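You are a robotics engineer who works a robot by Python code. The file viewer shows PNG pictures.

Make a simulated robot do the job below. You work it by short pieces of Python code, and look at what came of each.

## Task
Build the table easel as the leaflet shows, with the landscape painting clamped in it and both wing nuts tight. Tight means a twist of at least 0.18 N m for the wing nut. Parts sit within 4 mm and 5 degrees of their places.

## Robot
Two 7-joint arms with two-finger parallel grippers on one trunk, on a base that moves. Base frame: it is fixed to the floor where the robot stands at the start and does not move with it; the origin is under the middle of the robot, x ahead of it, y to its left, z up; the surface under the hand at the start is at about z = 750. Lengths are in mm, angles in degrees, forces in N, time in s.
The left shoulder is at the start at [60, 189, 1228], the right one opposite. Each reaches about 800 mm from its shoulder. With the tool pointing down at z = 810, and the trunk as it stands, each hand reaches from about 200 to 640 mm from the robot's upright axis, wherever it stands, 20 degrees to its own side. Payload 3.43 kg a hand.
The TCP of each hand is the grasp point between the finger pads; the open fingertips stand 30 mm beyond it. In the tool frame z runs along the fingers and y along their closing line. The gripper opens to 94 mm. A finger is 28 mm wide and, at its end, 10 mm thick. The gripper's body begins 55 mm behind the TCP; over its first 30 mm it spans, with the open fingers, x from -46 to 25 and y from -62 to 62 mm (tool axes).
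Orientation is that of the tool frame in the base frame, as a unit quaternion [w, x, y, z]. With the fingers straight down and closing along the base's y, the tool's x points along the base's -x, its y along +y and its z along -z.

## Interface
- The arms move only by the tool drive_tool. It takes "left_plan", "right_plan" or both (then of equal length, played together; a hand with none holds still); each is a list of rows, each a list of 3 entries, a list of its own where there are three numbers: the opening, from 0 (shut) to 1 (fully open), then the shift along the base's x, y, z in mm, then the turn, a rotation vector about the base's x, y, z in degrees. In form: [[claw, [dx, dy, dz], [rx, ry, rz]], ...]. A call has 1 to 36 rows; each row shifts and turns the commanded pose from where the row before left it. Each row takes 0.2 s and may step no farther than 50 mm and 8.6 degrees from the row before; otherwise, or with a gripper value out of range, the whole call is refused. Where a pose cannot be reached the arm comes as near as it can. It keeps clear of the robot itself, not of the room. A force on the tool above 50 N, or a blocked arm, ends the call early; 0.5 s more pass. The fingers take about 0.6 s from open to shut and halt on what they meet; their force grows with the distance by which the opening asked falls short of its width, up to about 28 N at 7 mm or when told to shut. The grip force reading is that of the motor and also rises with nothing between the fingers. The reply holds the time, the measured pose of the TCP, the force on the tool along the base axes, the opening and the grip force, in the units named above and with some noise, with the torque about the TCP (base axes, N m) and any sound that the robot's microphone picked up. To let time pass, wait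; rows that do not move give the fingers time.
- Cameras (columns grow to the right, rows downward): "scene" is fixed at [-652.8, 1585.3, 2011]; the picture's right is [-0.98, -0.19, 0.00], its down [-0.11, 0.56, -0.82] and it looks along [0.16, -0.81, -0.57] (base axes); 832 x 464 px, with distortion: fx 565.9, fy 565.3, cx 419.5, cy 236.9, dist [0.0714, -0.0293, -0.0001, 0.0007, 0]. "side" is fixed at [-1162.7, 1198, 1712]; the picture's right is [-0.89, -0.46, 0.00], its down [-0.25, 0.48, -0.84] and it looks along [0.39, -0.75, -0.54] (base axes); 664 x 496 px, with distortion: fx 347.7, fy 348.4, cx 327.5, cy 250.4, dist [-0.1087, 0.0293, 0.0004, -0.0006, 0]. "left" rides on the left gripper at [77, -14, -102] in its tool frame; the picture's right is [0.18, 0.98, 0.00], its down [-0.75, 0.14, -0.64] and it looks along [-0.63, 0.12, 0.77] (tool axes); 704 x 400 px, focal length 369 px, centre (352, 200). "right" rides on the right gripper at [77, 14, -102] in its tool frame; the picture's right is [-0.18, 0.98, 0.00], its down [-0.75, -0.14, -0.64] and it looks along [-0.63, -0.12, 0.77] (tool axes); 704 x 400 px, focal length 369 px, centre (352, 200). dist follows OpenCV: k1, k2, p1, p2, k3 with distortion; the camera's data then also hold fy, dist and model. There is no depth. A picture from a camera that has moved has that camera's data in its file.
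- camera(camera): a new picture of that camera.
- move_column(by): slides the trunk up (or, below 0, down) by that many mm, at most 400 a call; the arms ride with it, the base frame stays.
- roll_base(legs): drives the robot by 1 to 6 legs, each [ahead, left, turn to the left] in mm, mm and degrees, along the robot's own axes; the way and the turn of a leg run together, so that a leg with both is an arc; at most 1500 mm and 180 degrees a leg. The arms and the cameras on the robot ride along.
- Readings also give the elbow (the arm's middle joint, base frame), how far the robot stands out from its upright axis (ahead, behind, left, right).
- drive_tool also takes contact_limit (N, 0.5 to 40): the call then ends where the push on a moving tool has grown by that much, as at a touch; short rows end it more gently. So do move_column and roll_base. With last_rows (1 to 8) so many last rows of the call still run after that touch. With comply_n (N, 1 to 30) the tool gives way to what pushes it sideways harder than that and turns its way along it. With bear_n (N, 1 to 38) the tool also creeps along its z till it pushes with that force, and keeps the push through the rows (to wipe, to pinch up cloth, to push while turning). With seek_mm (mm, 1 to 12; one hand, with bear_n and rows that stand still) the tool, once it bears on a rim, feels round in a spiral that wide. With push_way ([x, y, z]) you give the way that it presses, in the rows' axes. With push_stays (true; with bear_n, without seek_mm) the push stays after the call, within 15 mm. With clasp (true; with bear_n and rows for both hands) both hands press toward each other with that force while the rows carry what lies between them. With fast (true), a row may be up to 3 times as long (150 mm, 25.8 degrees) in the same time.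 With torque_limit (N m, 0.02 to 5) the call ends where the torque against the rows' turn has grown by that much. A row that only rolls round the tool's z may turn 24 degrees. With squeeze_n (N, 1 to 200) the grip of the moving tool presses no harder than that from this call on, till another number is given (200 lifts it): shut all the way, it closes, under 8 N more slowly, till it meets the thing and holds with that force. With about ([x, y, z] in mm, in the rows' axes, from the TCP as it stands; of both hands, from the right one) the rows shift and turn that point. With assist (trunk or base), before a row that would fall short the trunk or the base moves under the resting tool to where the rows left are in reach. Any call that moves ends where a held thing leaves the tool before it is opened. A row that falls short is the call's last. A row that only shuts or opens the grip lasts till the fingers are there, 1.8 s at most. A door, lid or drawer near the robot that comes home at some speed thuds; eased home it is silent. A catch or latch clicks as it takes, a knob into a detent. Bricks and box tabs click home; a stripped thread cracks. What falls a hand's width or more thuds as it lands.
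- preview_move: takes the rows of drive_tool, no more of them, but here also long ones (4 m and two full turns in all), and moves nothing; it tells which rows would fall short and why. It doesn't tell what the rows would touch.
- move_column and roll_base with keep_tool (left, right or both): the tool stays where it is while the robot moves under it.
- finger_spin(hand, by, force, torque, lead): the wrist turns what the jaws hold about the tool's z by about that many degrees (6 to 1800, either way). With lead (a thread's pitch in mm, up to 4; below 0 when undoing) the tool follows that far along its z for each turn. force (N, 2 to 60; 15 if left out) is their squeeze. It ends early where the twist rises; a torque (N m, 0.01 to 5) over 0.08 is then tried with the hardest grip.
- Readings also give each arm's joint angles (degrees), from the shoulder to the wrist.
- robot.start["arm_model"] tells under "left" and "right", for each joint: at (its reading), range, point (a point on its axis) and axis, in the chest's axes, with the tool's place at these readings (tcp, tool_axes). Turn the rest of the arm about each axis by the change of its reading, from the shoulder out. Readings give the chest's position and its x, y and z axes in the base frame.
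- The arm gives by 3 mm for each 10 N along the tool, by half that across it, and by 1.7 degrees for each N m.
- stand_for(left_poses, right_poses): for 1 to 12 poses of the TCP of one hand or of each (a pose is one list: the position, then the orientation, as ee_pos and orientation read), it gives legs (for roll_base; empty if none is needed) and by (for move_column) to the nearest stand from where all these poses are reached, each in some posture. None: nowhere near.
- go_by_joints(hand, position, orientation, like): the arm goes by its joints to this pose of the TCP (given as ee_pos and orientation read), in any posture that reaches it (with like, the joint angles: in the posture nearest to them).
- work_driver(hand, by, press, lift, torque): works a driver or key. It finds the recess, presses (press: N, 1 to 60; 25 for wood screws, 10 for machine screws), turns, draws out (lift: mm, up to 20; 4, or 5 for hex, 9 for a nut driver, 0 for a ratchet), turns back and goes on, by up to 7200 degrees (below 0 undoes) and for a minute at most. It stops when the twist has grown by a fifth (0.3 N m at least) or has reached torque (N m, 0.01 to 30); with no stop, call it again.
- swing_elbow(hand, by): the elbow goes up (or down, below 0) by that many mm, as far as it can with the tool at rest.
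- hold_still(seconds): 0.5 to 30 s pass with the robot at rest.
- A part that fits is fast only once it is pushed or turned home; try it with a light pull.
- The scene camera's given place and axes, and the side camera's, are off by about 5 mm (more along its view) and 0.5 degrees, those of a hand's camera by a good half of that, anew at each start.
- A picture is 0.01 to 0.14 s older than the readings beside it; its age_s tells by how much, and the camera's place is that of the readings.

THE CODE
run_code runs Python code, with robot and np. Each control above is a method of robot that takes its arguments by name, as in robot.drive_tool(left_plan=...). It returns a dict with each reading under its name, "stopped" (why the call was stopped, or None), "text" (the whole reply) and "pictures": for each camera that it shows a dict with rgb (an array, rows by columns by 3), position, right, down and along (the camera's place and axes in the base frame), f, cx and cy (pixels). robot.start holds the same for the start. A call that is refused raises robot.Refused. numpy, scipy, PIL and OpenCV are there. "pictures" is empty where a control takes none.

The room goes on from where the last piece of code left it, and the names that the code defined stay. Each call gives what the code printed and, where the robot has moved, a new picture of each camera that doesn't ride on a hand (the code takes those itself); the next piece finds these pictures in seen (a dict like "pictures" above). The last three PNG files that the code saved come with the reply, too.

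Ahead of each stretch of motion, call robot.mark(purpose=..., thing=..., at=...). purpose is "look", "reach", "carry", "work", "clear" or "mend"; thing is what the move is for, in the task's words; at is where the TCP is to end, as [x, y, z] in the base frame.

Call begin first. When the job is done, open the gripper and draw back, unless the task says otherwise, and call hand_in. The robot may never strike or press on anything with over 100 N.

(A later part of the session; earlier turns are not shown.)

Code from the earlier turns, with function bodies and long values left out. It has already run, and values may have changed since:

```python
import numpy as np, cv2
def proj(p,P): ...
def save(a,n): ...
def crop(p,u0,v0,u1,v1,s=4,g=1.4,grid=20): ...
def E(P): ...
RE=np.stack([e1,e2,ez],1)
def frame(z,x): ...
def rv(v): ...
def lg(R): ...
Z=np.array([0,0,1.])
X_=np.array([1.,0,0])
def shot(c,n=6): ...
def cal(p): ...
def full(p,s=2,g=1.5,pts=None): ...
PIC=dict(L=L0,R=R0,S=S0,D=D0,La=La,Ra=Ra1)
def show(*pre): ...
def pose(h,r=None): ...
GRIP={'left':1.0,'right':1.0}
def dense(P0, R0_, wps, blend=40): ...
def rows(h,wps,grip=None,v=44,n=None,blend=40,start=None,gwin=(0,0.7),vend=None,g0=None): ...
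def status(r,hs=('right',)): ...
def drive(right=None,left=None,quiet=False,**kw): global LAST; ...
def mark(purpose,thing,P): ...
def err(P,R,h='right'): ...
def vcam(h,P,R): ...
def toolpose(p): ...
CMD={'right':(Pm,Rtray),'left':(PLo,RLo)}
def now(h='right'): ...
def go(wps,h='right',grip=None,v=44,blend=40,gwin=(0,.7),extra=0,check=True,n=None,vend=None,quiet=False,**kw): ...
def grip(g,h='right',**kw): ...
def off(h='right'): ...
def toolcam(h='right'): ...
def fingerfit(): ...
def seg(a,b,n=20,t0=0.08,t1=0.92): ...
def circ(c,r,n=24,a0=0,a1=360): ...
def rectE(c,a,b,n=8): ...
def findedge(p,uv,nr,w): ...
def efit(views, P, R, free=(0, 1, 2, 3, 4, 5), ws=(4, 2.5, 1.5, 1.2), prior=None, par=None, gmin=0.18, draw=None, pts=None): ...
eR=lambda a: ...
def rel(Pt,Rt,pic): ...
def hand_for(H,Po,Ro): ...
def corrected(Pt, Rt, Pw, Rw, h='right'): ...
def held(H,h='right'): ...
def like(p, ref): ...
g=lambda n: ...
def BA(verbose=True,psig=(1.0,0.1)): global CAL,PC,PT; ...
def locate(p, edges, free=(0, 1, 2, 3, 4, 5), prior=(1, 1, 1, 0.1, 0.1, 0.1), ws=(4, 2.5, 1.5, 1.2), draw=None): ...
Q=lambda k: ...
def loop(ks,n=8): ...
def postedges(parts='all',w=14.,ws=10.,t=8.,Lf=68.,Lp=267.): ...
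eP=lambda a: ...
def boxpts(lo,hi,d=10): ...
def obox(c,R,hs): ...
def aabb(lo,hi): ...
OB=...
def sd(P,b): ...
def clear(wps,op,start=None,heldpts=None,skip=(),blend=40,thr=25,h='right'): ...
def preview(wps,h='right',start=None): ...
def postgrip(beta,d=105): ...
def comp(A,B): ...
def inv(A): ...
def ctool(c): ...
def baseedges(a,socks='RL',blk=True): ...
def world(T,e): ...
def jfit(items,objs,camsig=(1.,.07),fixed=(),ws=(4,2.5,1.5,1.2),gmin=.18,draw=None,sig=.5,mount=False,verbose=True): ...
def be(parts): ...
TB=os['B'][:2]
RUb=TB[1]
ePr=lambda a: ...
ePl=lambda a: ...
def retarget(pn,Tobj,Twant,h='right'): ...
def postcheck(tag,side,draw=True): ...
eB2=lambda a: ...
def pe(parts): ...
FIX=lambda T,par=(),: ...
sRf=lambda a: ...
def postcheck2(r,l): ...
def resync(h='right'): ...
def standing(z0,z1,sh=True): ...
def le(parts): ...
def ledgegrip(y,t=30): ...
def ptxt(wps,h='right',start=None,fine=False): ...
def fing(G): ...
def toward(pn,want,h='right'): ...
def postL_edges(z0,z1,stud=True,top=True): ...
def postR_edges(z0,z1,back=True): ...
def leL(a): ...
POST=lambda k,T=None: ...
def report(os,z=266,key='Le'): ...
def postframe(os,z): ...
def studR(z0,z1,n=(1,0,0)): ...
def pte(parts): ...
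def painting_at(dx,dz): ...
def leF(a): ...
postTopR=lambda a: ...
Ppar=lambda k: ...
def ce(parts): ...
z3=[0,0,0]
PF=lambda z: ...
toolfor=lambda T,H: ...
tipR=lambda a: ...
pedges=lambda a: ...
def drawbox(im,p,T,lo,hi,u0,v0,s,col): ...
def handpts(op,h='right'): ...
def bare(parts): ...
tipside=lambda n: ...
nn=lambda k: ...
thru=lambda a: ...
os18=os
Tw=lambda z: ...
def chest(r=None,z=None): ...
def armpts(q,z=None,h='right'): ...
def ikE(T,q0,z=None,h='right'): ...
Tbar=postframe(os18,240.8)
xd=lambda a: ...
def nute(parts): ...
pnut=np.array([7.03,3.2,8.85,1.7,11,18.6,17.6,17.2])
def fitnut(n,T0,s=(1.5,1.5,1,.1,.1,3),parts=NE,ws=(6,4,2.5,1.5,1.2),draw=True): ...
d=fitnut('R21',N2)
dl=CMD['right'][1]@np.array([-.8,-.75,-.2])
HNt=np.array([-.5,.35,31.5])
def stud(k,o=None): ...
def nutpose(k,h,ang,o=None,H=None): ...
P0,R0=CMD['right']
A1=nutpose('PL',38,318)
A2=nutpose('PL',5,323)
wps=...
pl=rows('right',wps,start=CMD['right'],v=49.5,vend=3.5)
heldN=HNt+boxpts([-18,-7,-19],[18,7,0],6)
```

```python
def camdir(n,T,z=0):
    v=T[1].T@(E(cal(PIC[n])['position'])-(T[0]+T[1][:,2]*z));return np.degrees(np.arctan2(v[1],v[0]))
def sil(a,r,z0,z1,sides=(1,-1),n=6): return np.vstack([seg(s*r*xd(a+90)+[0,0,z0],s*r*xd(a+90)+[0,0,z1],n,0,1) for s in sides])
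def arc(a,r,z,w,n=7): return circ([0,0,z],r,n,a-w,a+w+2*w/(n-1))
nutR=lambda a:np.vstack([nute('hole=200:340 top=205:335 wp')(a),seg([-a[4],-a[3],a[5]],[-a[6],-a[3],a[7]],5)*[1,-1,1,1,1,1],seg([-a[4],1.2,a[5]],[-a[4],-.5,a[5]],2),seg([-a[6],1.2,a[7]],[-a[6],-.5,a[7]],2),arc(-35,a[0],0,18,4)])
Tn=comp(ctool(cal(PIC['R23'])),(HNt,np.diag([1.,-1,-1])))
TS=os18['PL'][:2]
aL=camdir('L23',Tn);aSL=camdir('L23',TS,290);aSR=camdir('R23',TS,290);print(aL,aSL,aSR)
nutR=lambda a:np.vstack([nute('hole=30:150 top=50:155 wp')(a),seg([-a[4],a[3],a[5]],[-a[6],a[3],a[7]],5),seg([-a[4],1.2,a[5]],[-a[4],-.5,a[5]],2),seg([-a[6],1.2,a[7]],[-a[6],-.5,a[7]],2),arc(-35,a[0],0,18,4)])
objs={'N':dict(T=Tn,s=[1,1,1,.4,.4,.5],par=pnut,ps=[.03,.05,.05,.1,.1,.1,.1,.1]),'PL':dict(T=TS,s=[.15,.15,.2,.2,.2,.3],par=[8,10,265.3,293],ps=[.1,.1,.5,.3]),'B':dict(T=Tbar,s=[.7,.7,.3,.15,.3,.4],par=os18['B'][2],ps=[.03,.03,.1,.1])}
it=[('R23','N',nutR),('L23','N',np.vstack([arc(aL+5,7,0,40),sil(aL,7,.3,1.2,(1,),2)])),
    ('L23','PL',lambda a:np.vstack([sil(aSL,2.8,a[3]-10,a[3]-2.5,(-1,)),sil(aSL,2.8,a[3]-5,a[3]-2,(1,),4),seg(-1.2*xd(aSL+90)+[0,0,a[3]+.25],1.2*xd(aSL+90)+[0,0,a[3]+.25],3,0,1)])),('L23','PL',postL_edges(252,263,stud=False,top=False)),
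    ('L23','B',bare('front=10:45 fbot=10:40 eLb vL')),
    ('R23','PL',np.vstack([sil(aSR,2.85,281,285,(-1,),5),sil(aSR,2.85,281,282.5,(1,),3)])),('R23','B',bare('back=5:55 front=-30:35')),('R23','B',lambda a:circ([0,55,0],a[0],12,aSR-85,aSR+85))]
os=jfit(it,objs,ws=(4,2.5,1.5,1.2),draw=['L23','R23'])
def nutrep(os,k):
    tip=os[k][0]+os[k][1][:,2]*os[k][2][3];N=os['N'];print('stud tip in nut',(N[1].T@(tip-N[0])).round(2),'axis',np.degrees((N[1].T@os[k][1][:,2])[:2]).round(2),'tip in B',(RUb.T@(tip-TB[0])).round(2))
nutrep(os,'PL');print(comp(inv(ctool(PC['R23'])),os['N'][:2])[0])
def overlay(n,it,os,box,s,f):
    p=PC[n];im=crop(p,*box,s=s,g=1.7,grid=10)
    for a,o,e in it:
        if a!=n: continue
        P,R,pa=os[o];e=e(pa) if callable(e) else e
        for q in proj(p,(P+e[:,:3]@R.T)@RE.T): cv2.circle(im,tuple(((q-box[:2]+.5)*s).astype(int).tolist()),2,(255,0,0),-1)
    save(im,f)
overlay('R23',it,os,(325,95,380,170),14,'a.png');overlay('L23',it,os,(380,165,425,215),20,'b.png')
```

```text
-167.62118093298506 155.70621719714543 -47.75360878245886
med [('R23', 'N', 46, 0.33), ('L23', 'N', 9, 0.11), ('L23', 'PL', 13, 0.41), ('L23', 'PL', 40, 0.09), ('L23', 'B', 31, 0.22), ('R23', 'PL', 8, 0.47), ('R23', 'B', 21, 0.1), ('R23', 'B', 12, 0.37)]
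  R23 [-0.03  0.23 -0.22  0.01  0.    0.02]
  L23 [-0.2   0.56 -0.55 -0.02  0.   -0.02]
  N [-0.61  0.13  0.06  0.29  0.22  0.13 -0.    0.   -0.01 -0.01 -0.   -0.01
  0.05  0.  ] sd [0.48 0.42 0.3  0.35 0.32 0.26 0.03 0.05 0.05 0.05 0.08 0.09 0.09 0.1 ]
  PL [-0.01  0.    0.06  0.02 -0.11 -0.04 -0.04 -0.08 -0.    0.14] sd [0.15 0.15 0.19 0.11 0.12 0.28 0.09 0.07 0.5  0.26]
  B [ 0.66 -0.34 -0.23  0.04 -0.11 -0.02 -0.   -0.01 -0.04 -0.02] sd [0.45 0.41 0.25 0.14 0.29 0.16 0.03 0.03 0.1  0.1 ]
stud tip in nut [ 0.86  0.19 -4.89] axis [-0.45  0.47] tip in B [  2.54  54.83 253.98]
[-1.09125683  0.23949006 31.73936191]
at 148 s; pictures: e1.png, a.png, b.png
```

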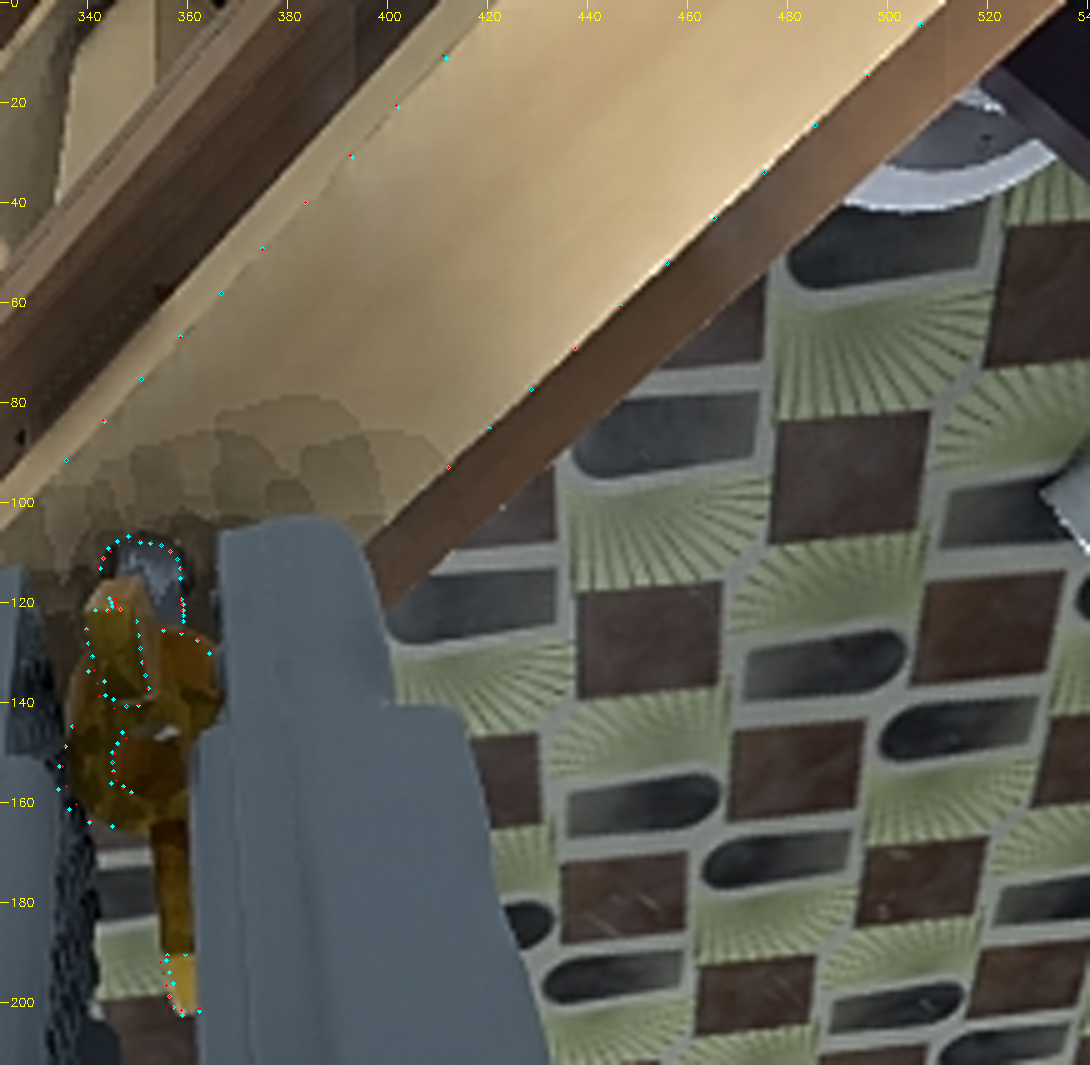

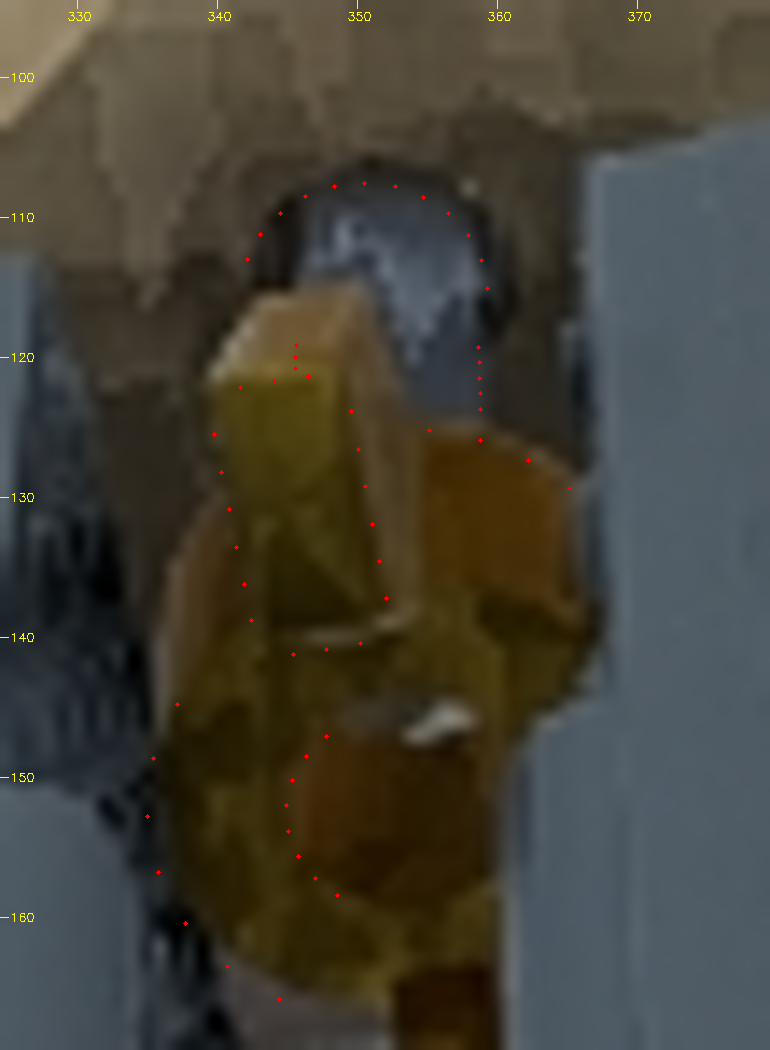

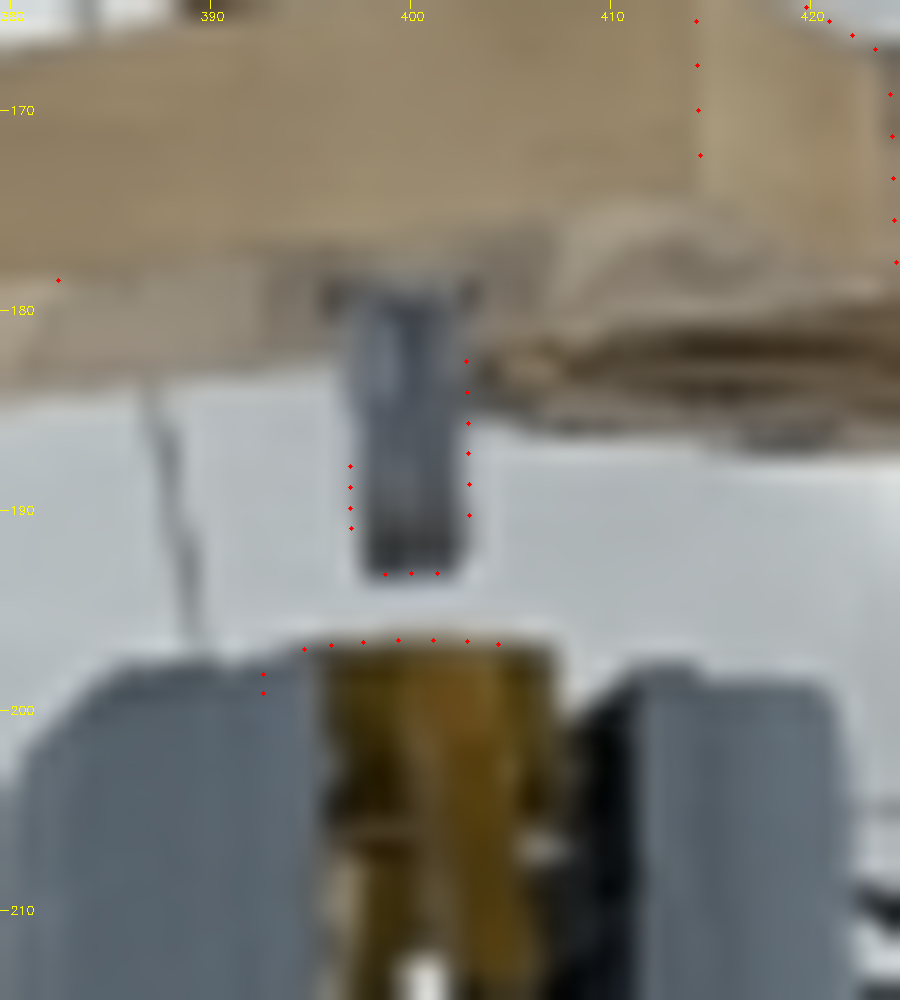

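```python
os23=os;tipL,axL=stud('PL',os23)
Rn=frame(-axL,CMD['right'][1][:,0])
Nn=os['N'];Tw=lambda h:(tipL+axL*h,frame(axL,Nn[1][:,0]))
B1=retarget('R23',Nn[:2],Tw(3));B2=retarget('R23',Nn[:2],Tw(-9))
Rh=rv(.6*lg(B1[1]@CMD['right'][1].T))@CMD['right'][1];corrP=(B1[1]-Rh)@HNt
print(B1[0]-CMD['right'][0],lg(B1[1]@CMD['right'][1].T))
mark('carry','wing nut',B2[0]+6*axL)
r=go([(B1[0]+corrP,Rh,1),(B2[0]+corrP,Rh)],v=1.6,contact_limit=3,extra=2)
print('nut bottom over tip',(now('right')[0]+now('right')[1]@HNt-tipL)@axL, r['right_mean force'] if 'right_mean force' in r else '')
PIC['R24']=shot('right',8);PIC['L24']=shot('left',12)
save(crop(PIC['L24'],360,150,440,230,12,1.5,10),'b.png');save(crop(PIC['R24'],300,70,410,225,7,1.6),'c.png')
```

```text
[ 0.39187241  0.04818392 -2.12940338] [-0.64108053 -0.07270308  0.11541169]
t 151.0 stopped: None
right P [ 533.8  297.4 1096.5] z [-0.176 -0.004 -0.984] x [ 0.782 -0.608 -0.138] F [-0.8 -1.  -1.4] T [ 0.04 -0.05  0.02] open 12.5 28.1 q [-18.0, 38.6, 35.5, 65.2, 9.9, 48.1, -102.0]
chest z 1349.4 right joints allow a turn about the tool's z of: [270.0, -70.0]
nut bottom over tip -10.457350217572795 [0.43, 0.15, -1.19]
at 151 s; pictures: scene, side, b.png, c.png
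```

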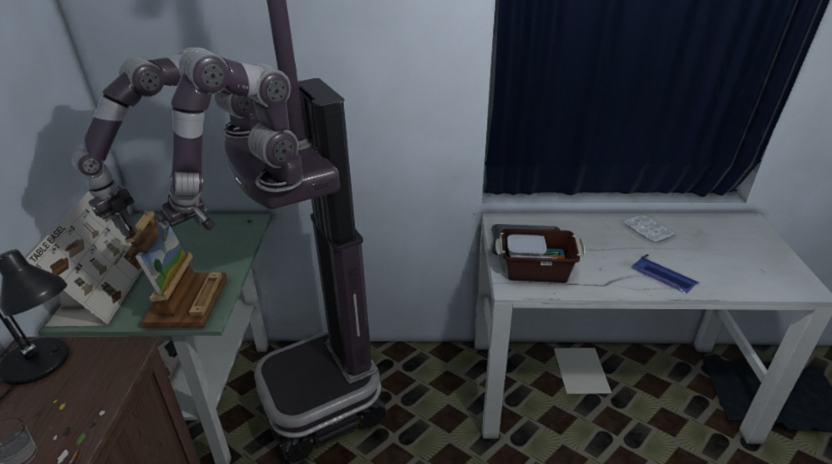

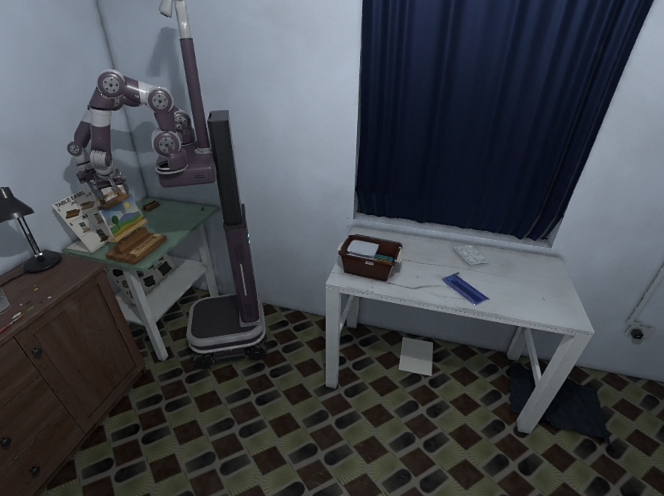

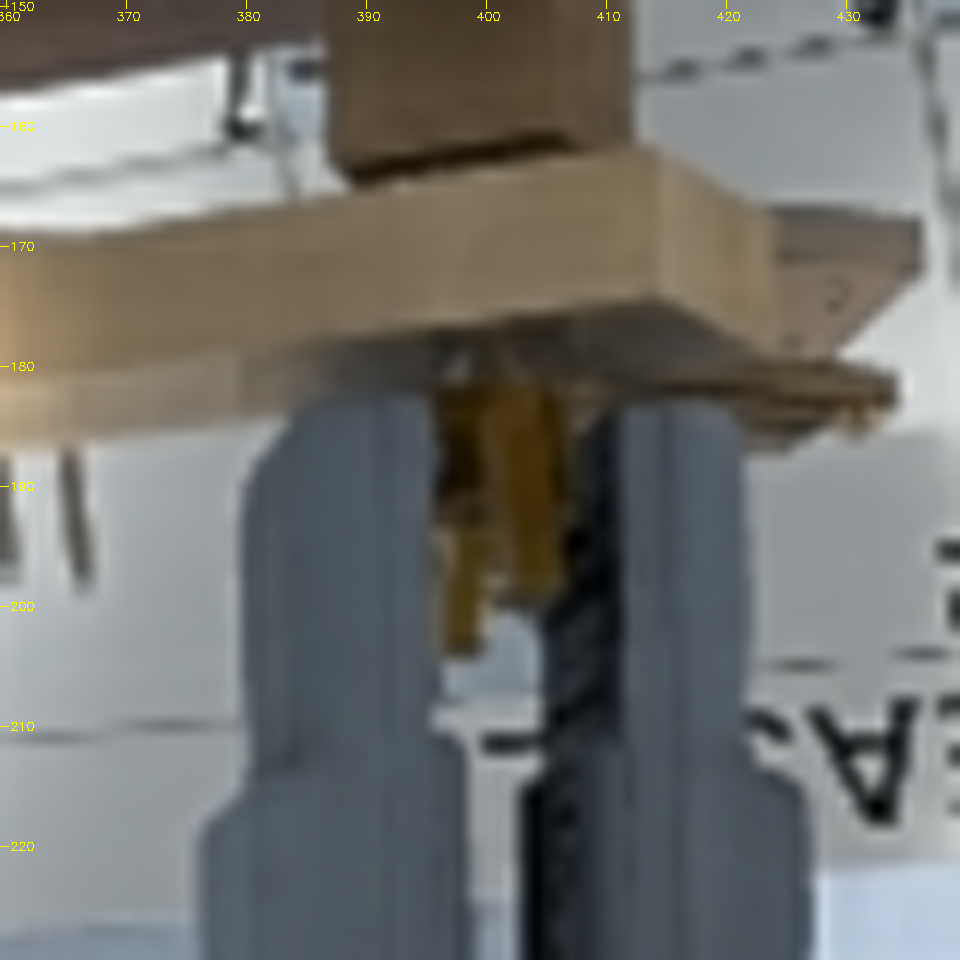

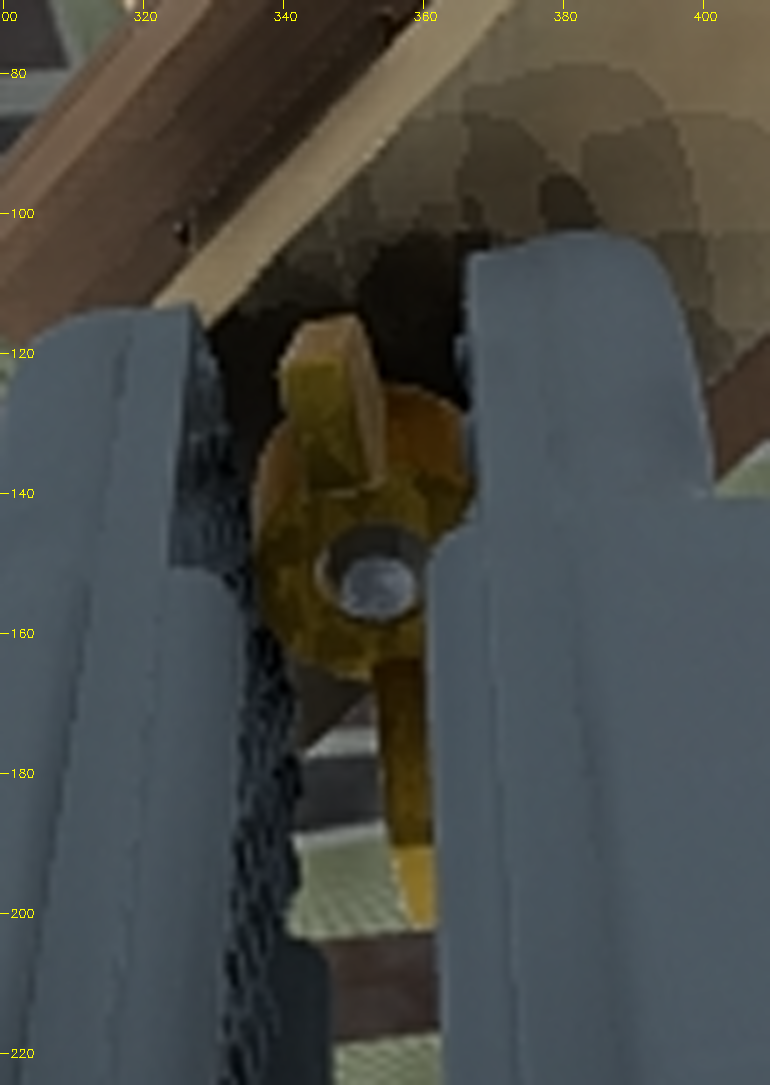

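```python
P0,R0=CMD['right'];zt=R0[:,2]
mark('carry','wing nut',P0+3*zt)
r=drive(right=[[GRIP['right'],(RE@(zt*.6)).tolist(),z3]]*8+[[GRIP['right'],z3,z3]]*2,contact_limit=2.5)
print('nut bottom over tip',(now('right')[0]+now('right')[1]@HNt-tipL)@axL, r.get('right_mean force'))
PIC['R25']=shot('right',8);PIC['L25']=shot('left',12)
save(np.hstack([crop(PIC[k],380,160,425,215,14,1.7,10) for k in('L24','L25')]),'b.png');save(np.hstack([crop(PIC[k],320,100,390,210,9,1.7) for k in('R24','R25')]),'c.png')
```

```text
t 152.2 stopped: stopped in row 3 (right hand): the force on the tool changed by as much as was asked; the commanded pose now lies on the row's line, as far along as the tool got
right P [ 533.8  297.6 1096.5] z [-0.176 -0.004 -0.984] x [ 0.782 -0.608 -0.138] F [-0.9 -1.4 -0.4] T [ 0.01 -0.02  0.02] open 12.5 27.4 q [-18.0, 38.7, 35.5, 65.1, 9.9, 48.1, -101.9]
chest z 1349.5 right joints allow a turn about the tool's z of: [270.0, -70.0] stopped in row 3 (right hand): the force on the tool changed by as much as was asked; the commanded pose now lies on the row's line, as far along as the tool got
nut bottom over tip -10.496026410870261 None
at 152 s; pictures: scene, side, b.png, c.png
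```

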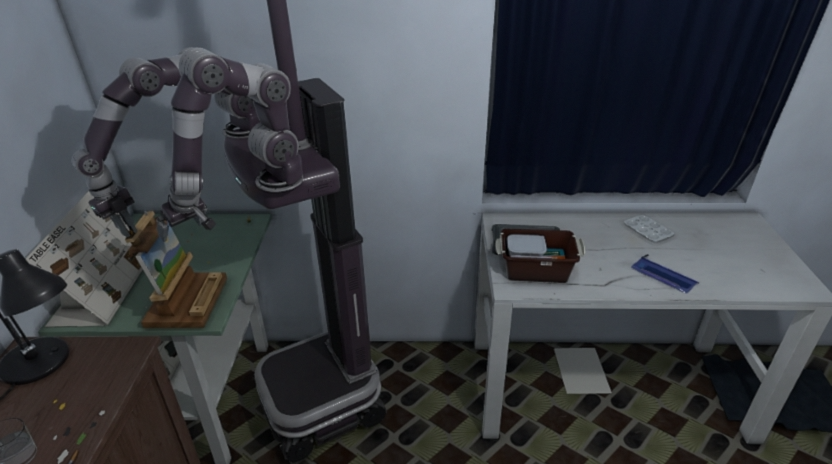

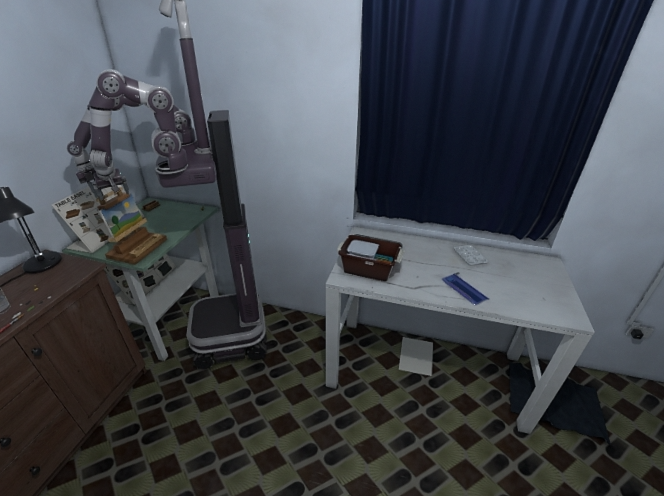

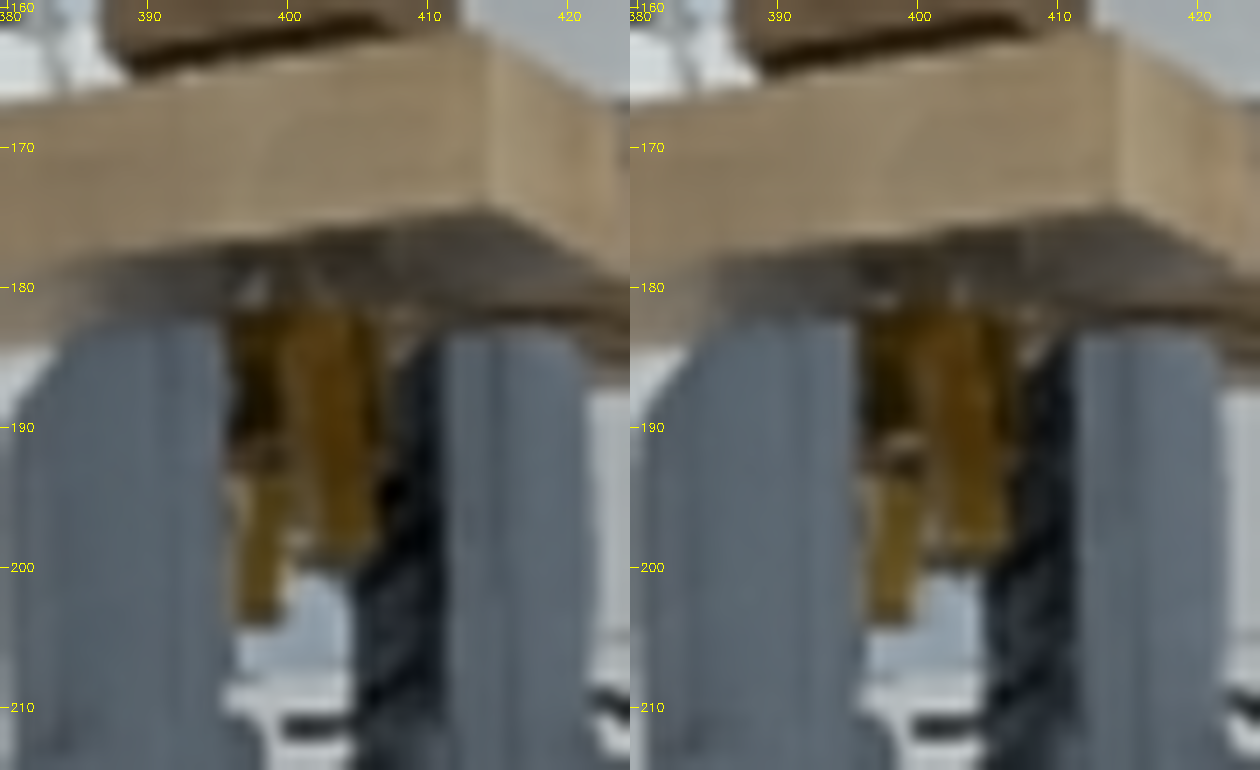

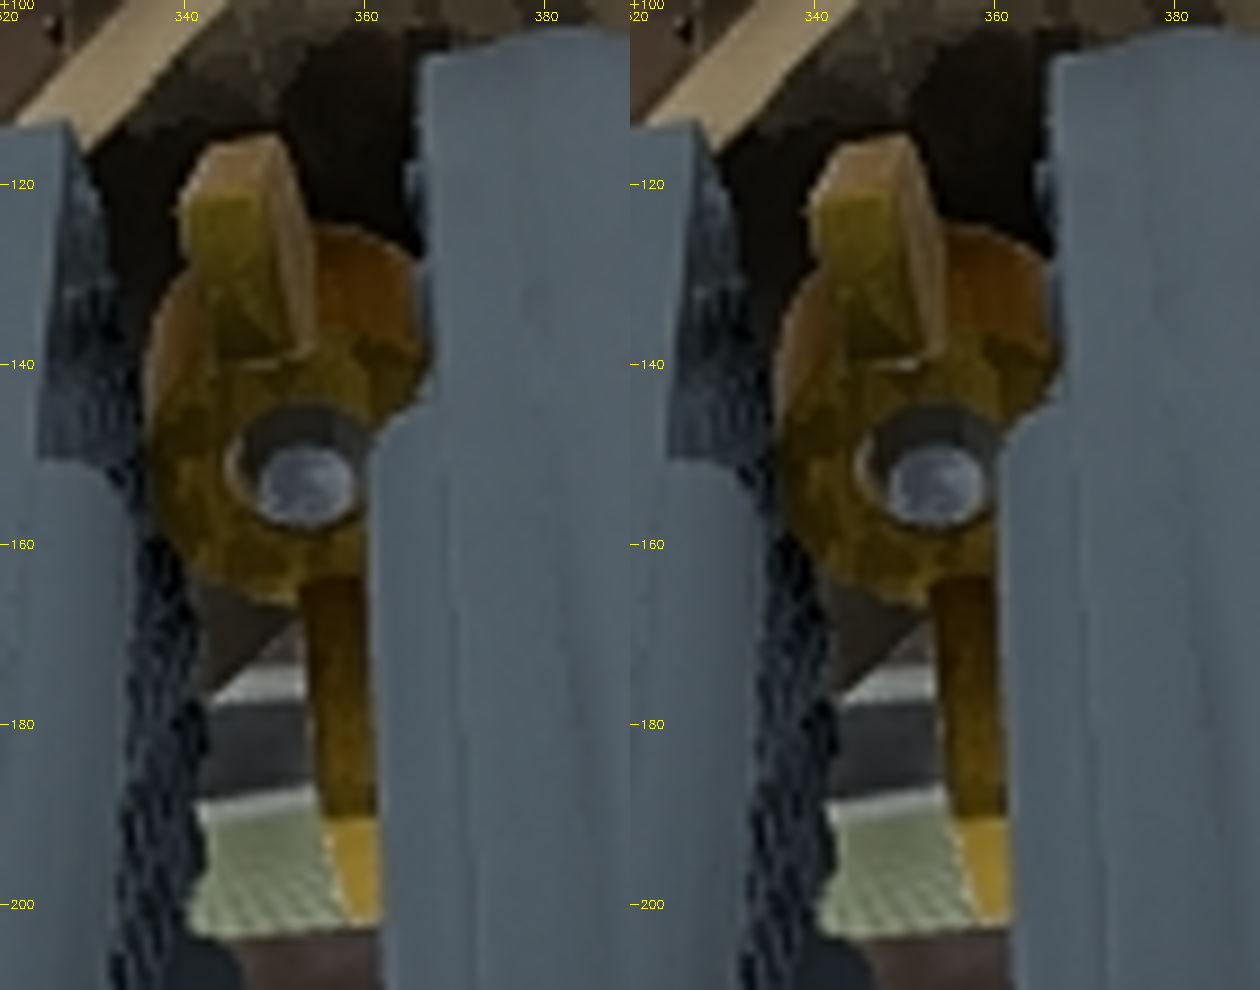

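```python
def roll(angs,g=None): 
    zt=CMD['right'][1][:,2];g=GRIP['right'] if g is None else g
    return [[g,z3,(RE@zt*a).round(4).tolist()] for a in angs]
def nuth(tip,ax):
    P,R=now('right');d=P+R@np.array([0,0,HNt[2]])-tip;return round(float(d@ax),2),(d-ax*(d@ax)).round(2)
print(nuth(tipL,axL))
mark('work','wing nut',P0+zt)
angs=[0,10,18]+[22]*10+[12]
r=drive(right=roll(angs)+roll([0,0]),bear_n=3,torque_limit=.12)
print(sum(angs),nuth(tipL,axL),r.get('right_mean force'))
PIC['R26']=shot('right',8);PIC['L26']=shot('left',12)
save(np.hstack([crop(PIC[k],375,160,425,215,14,1.7,10) for k in('L25','L26')]),'b.png');save(np.hstack([crop(PIC[k],320,100,390,210,9,1.7) for k in('R25','R26')]),'c.png')
```

```text
(-10.5, array([-0.36,  0.99,  0.06]))
t 155.5 stopped: None
right P [ 532.9  298.8 1095.3] z [-0.181 -0.01  -0.983] x [ 0.452  0.887 -0.093] F [-0.2  0.2  3.2] T [ 0.05  0.05 -0.01] open 12.5 27.7 q [-18.0, 42.9, 26.7, 71.5, 10.0, 46.8, 157.7]
chest z 1349.5 right joints allow a turn about the tool's z of: [10.0, -330.0]
260 (-10.52, array([ 0.61, -0.23, -0.11])) [0.3, 0.41, 2.97]
at 156 s; pictures: scene, side, b.png, c.png
```

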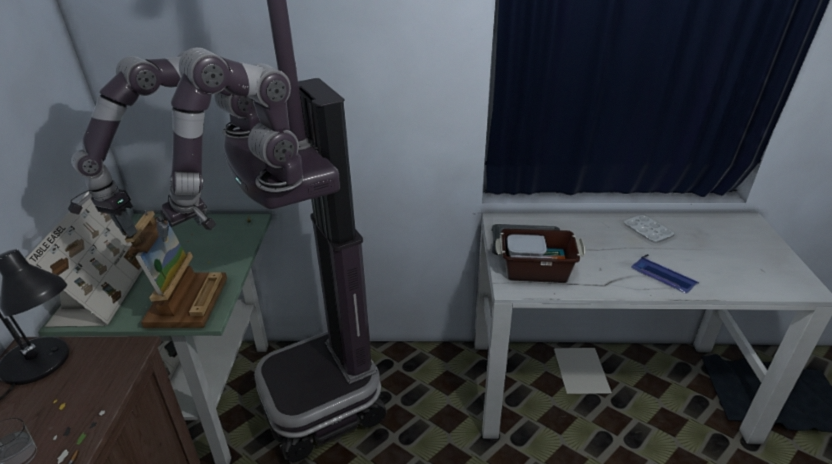

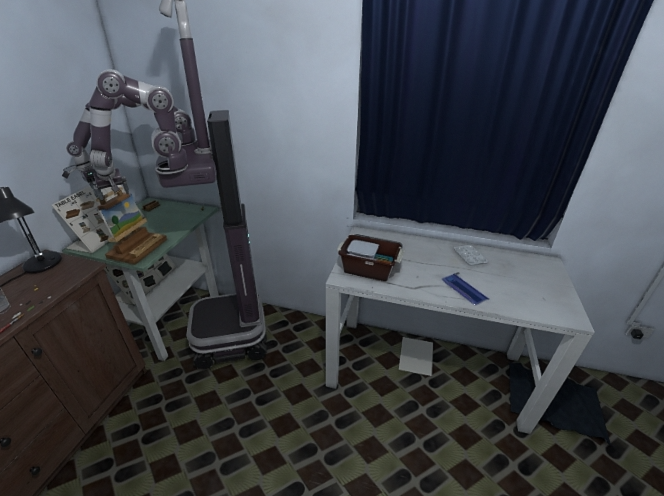

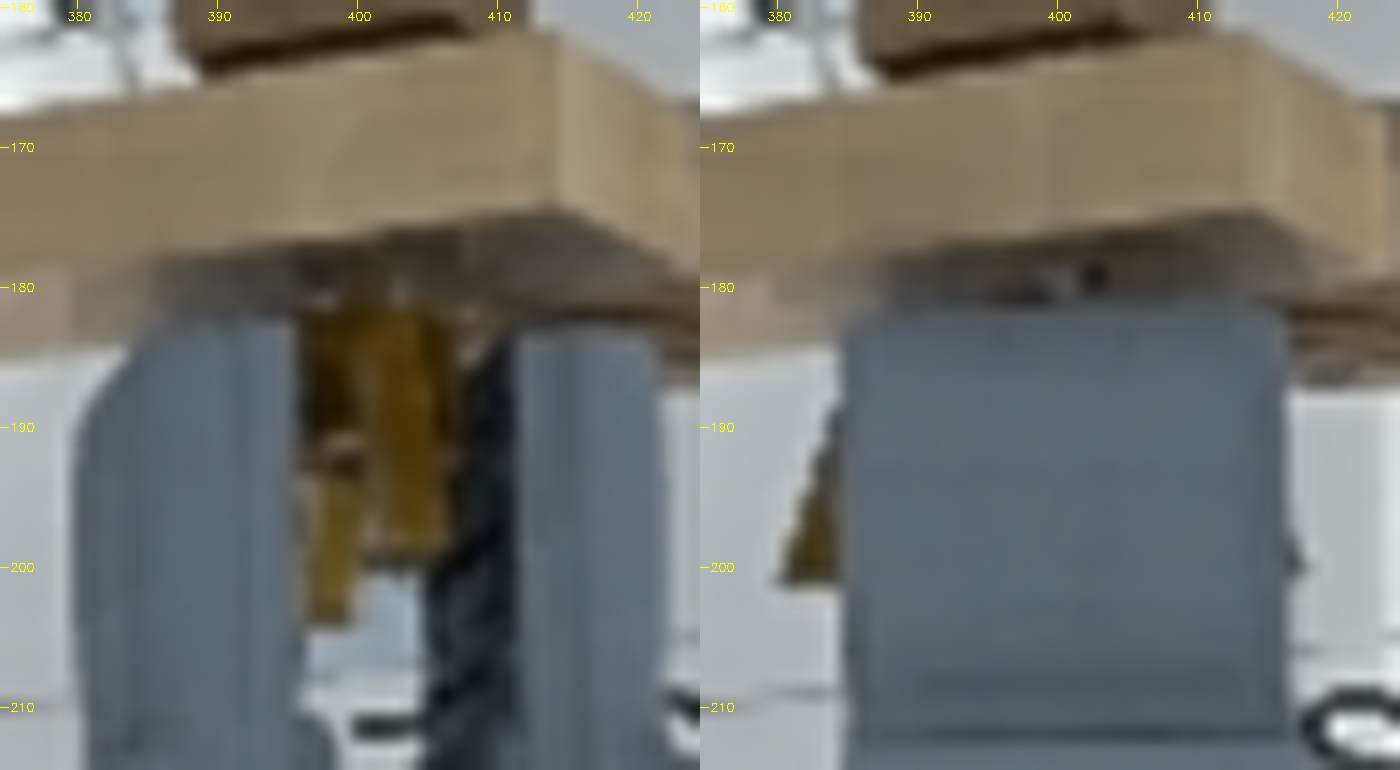

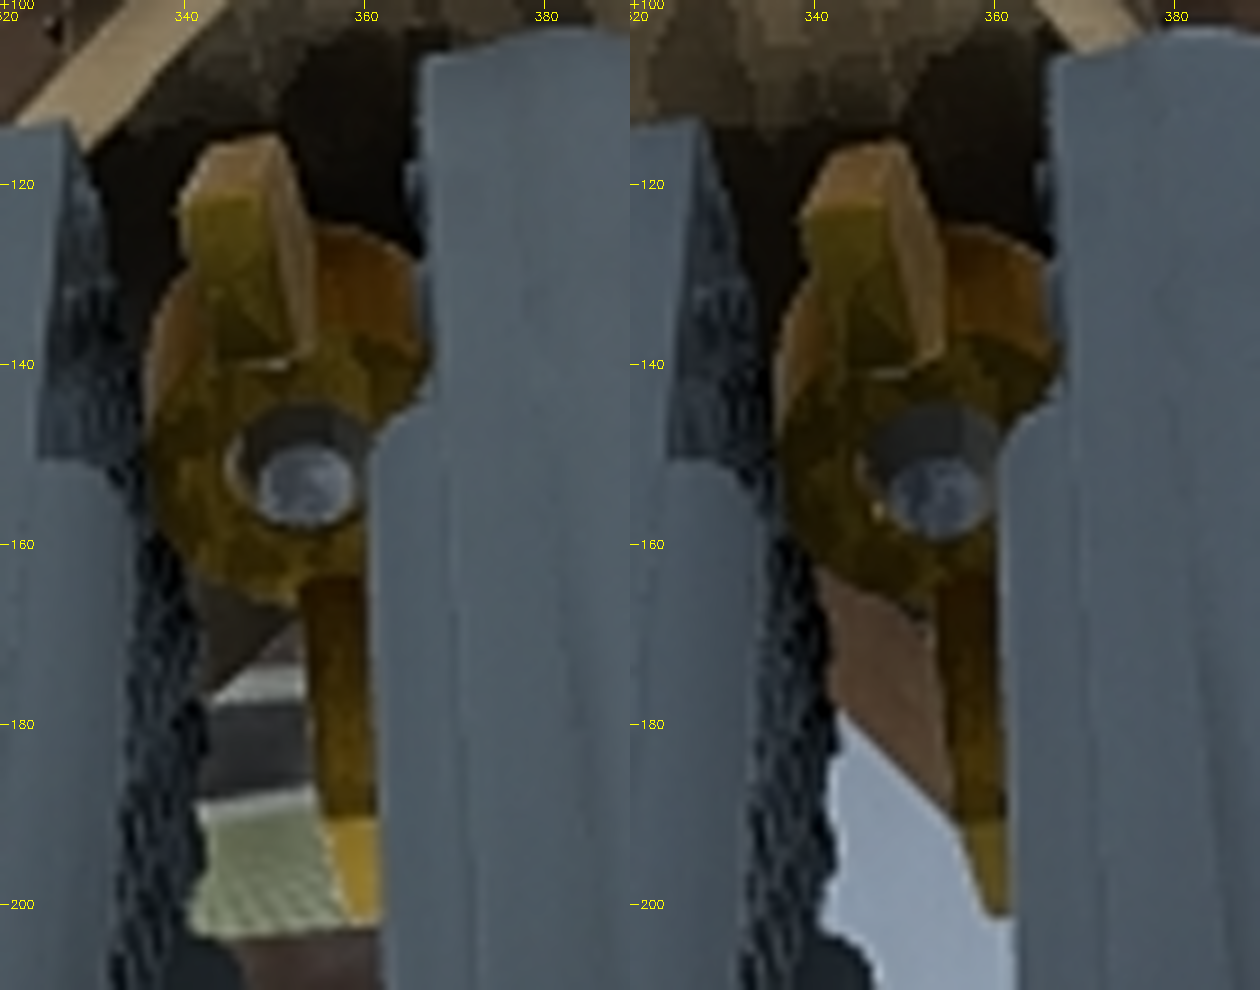

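```python
r0=robot.camera(camera='right');print(r0.get('right_contact_force'),r0.get('right_torque'))
def rollsh(angs,dz,g=None):
    zt=CMD['right'][1][:,2];g=GRIP['right'] if g is None else g;n=len(angs)
    return [[g,(RE@zt*dz/n).round(4).tolist(),(RE@zt*a).round(4).tolist()] for a in angs]
def turned(a): P,R=CMD['right'];CMD['right']=(P,rv(R[:,2]*a)@R)
turned(260);CMD['right']=(now('right')[0],CMD['right'][1]);off()
OPN=50/94;SH=4/94
BACK=[-20,-23,-24,-24,-24,-24,-23,-18]
try:
    r=drive(right=[[OPN,z3,z3]]+rollsh(BACK,-.8,OPN))
except robot.Refused as e:
    print('refused',e)
else:
    turned(-180)
    PIC['R27']=shot('right',8);PIC['L27']=shot('left',12)
    d=fitnut('R27',comp(ctool(cal(PIC['R27'])),(np.array([0,.3,32]),np.diag([1.,-1,-1]))),s=(1.5,1.5,1.5,.5,.5,5),parts='top=25:155 top=205:335 wp wm')
    save(crop(PIC['L27'],350,150,450,230,10,1.7,10),'b.png');save(crop(PIC['R27'],260,70,450,225,6,1.7),'c.png')
```

```text
None None
now [ 533.46  297.44 1096.28] off [0. 0. 0.] [-0.3   0.41 -0.04]
t 158.0 stopped: None
right P [ 533.8  298.9 1096.8] z [-0.174 -0.003 -0.985] x [-0.448 -0.89   0.082] F [ 0.2  0.4 -0.8] T [0.01 0.01 0.02] open 50.2 0.0 q [-18.0, 40.6, 31.4, 68.4, 9.9, 46.9, -22.7]
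chest z 1349.5 right joints allow a turn about the tool's z of: [190.0, -150.0]
med [('R27', 'N', 54, 0.19)]
  N [ 1.57 -1.03  0.68 -0.24  0.2   1.46 -0.    0.   -0.    0.03  0.1  -0.01
 -0.01  0.04] sd [0.45 0.11 0.67 0.35 0.39 0.2  0.03 0.05 0.01 0.04 0.08 0.09 0.09 0.1 ]
nut in tool [ 1.57  1.33 31.32] axis [ 0.2 -0.2] yaw -1.5
at 158 s; pictures: scene, side, e0.png, b.png, c.png
```

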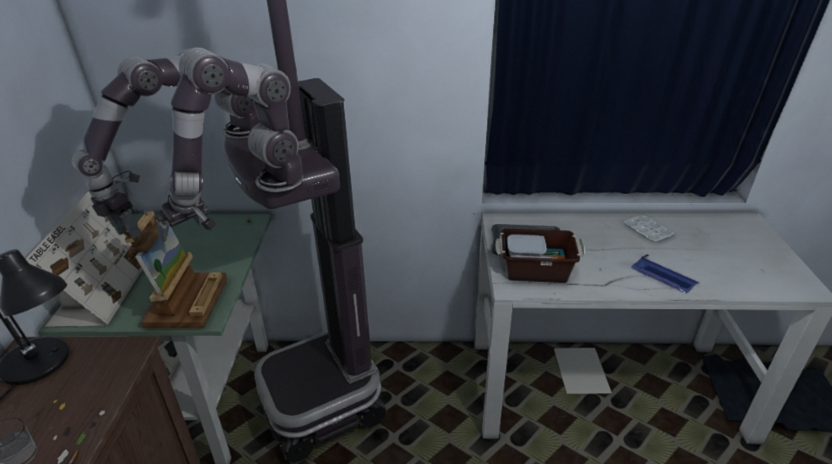

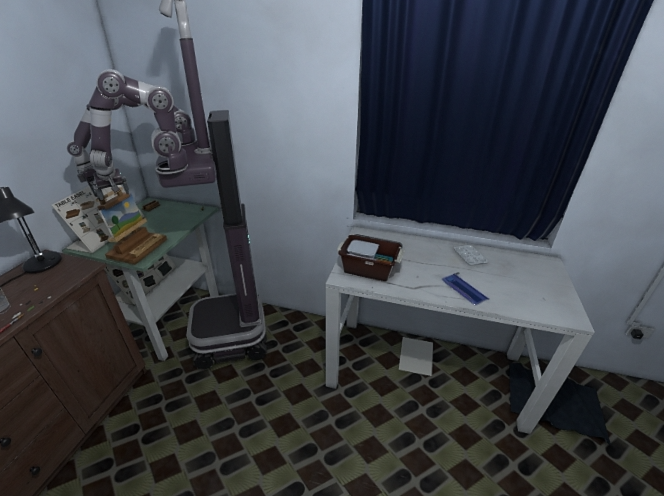

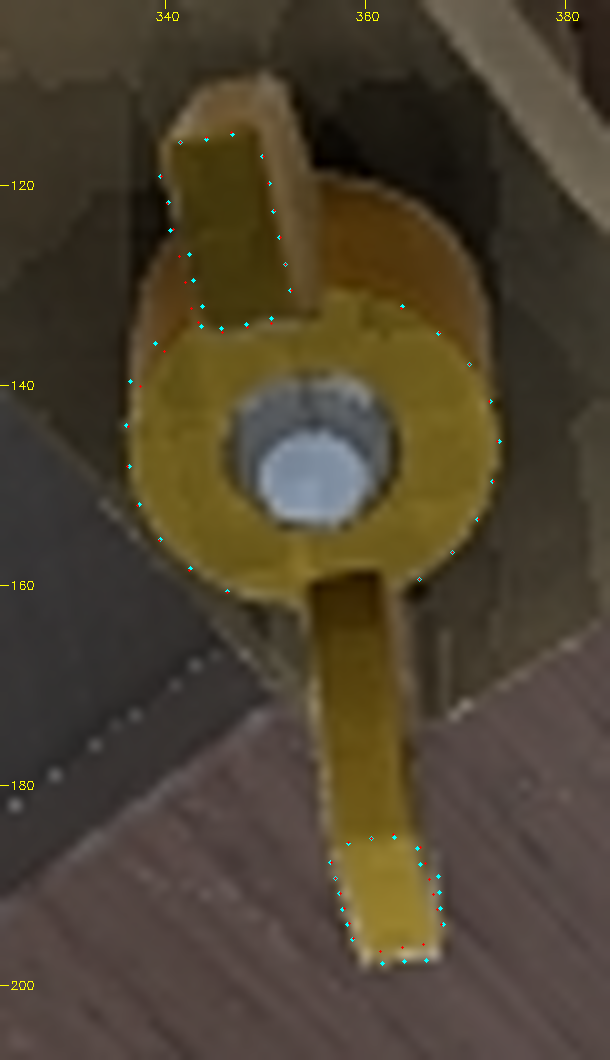

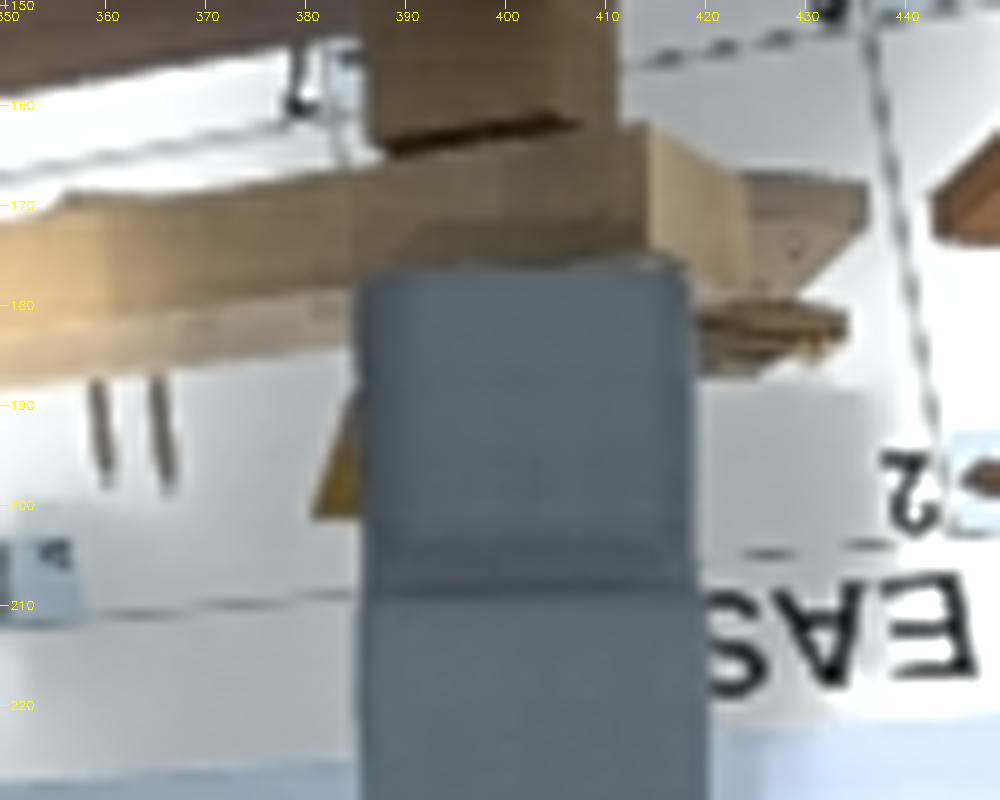

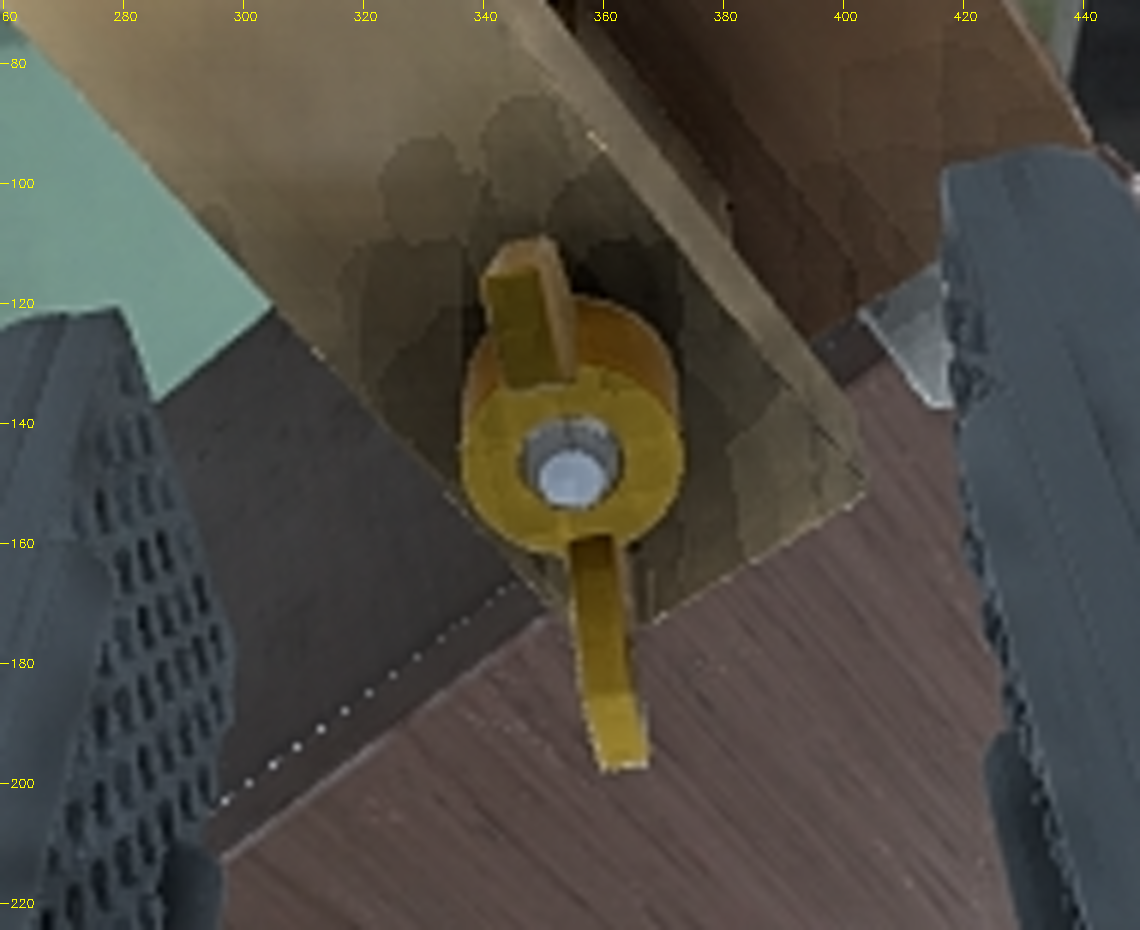

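```python
def nutstate(n,k,T0,barparts,draw=True,ws=(5,4,2.5,1.5,1.2)):
    # nut, stud tip and bar from one right-hand picture
    def fn(a): return np.vstack([nute('top=25:155 top=205:335 wp wm')(a[:8]),arc(-45,a[0],0,25,5),circ([0,0,a[8]],2.0,16)])
    o=jfit([(n,'N',fn),(n,'B',bare(barparts))],{'N':dict(T=T0,s=[1.5,1.5,1.,.4,.4,6],par=list(pnut)+[11.7],ps=[.03,.05,.02,.1,.1,.1,.1,.1,1.5]),'B':dict(T=Tbar,s=[1.5,1.5,1.5,.15,.2,.5],par=os18['B'][2],ps=[.02,.02,.1,.1])},camsig=(.01,.001),ws=ws,draw=[n] if draw else None,verbose=False)
    Tt=ctool(PC[n]);d=comp(inv(Tt),o['N'][:2]);b=comp(inv(Tt),o['B'][:2]);nb=comp(inv(o['B'][:2]),o['N'][:2])
    print('nut in tool',d[0].round(2),'yaw',np.degrees(np.arctan2(d[1][1,0],d[1][0,0])).round(1),'tip over nut bottom',o['N'][2][8].round(2),'nut in bar',nb[0].round(2),'tilt',np.degrees(nb[1][:2,2]).round(1));return o,d
o,d=nutstate('R27','PL',comp(ctool(PC['R27']),d),'back=0:48 front=0:72 eL')
```

```text
nut in tool [ 1.96  1.46 30.79] yaw -1.5 tip over nut bottom 10.82 nut in bar [-1.54 54.24  4.5 ] tilt [ 0.2 -0. ]
at 158 s; pictures: e0.png
```

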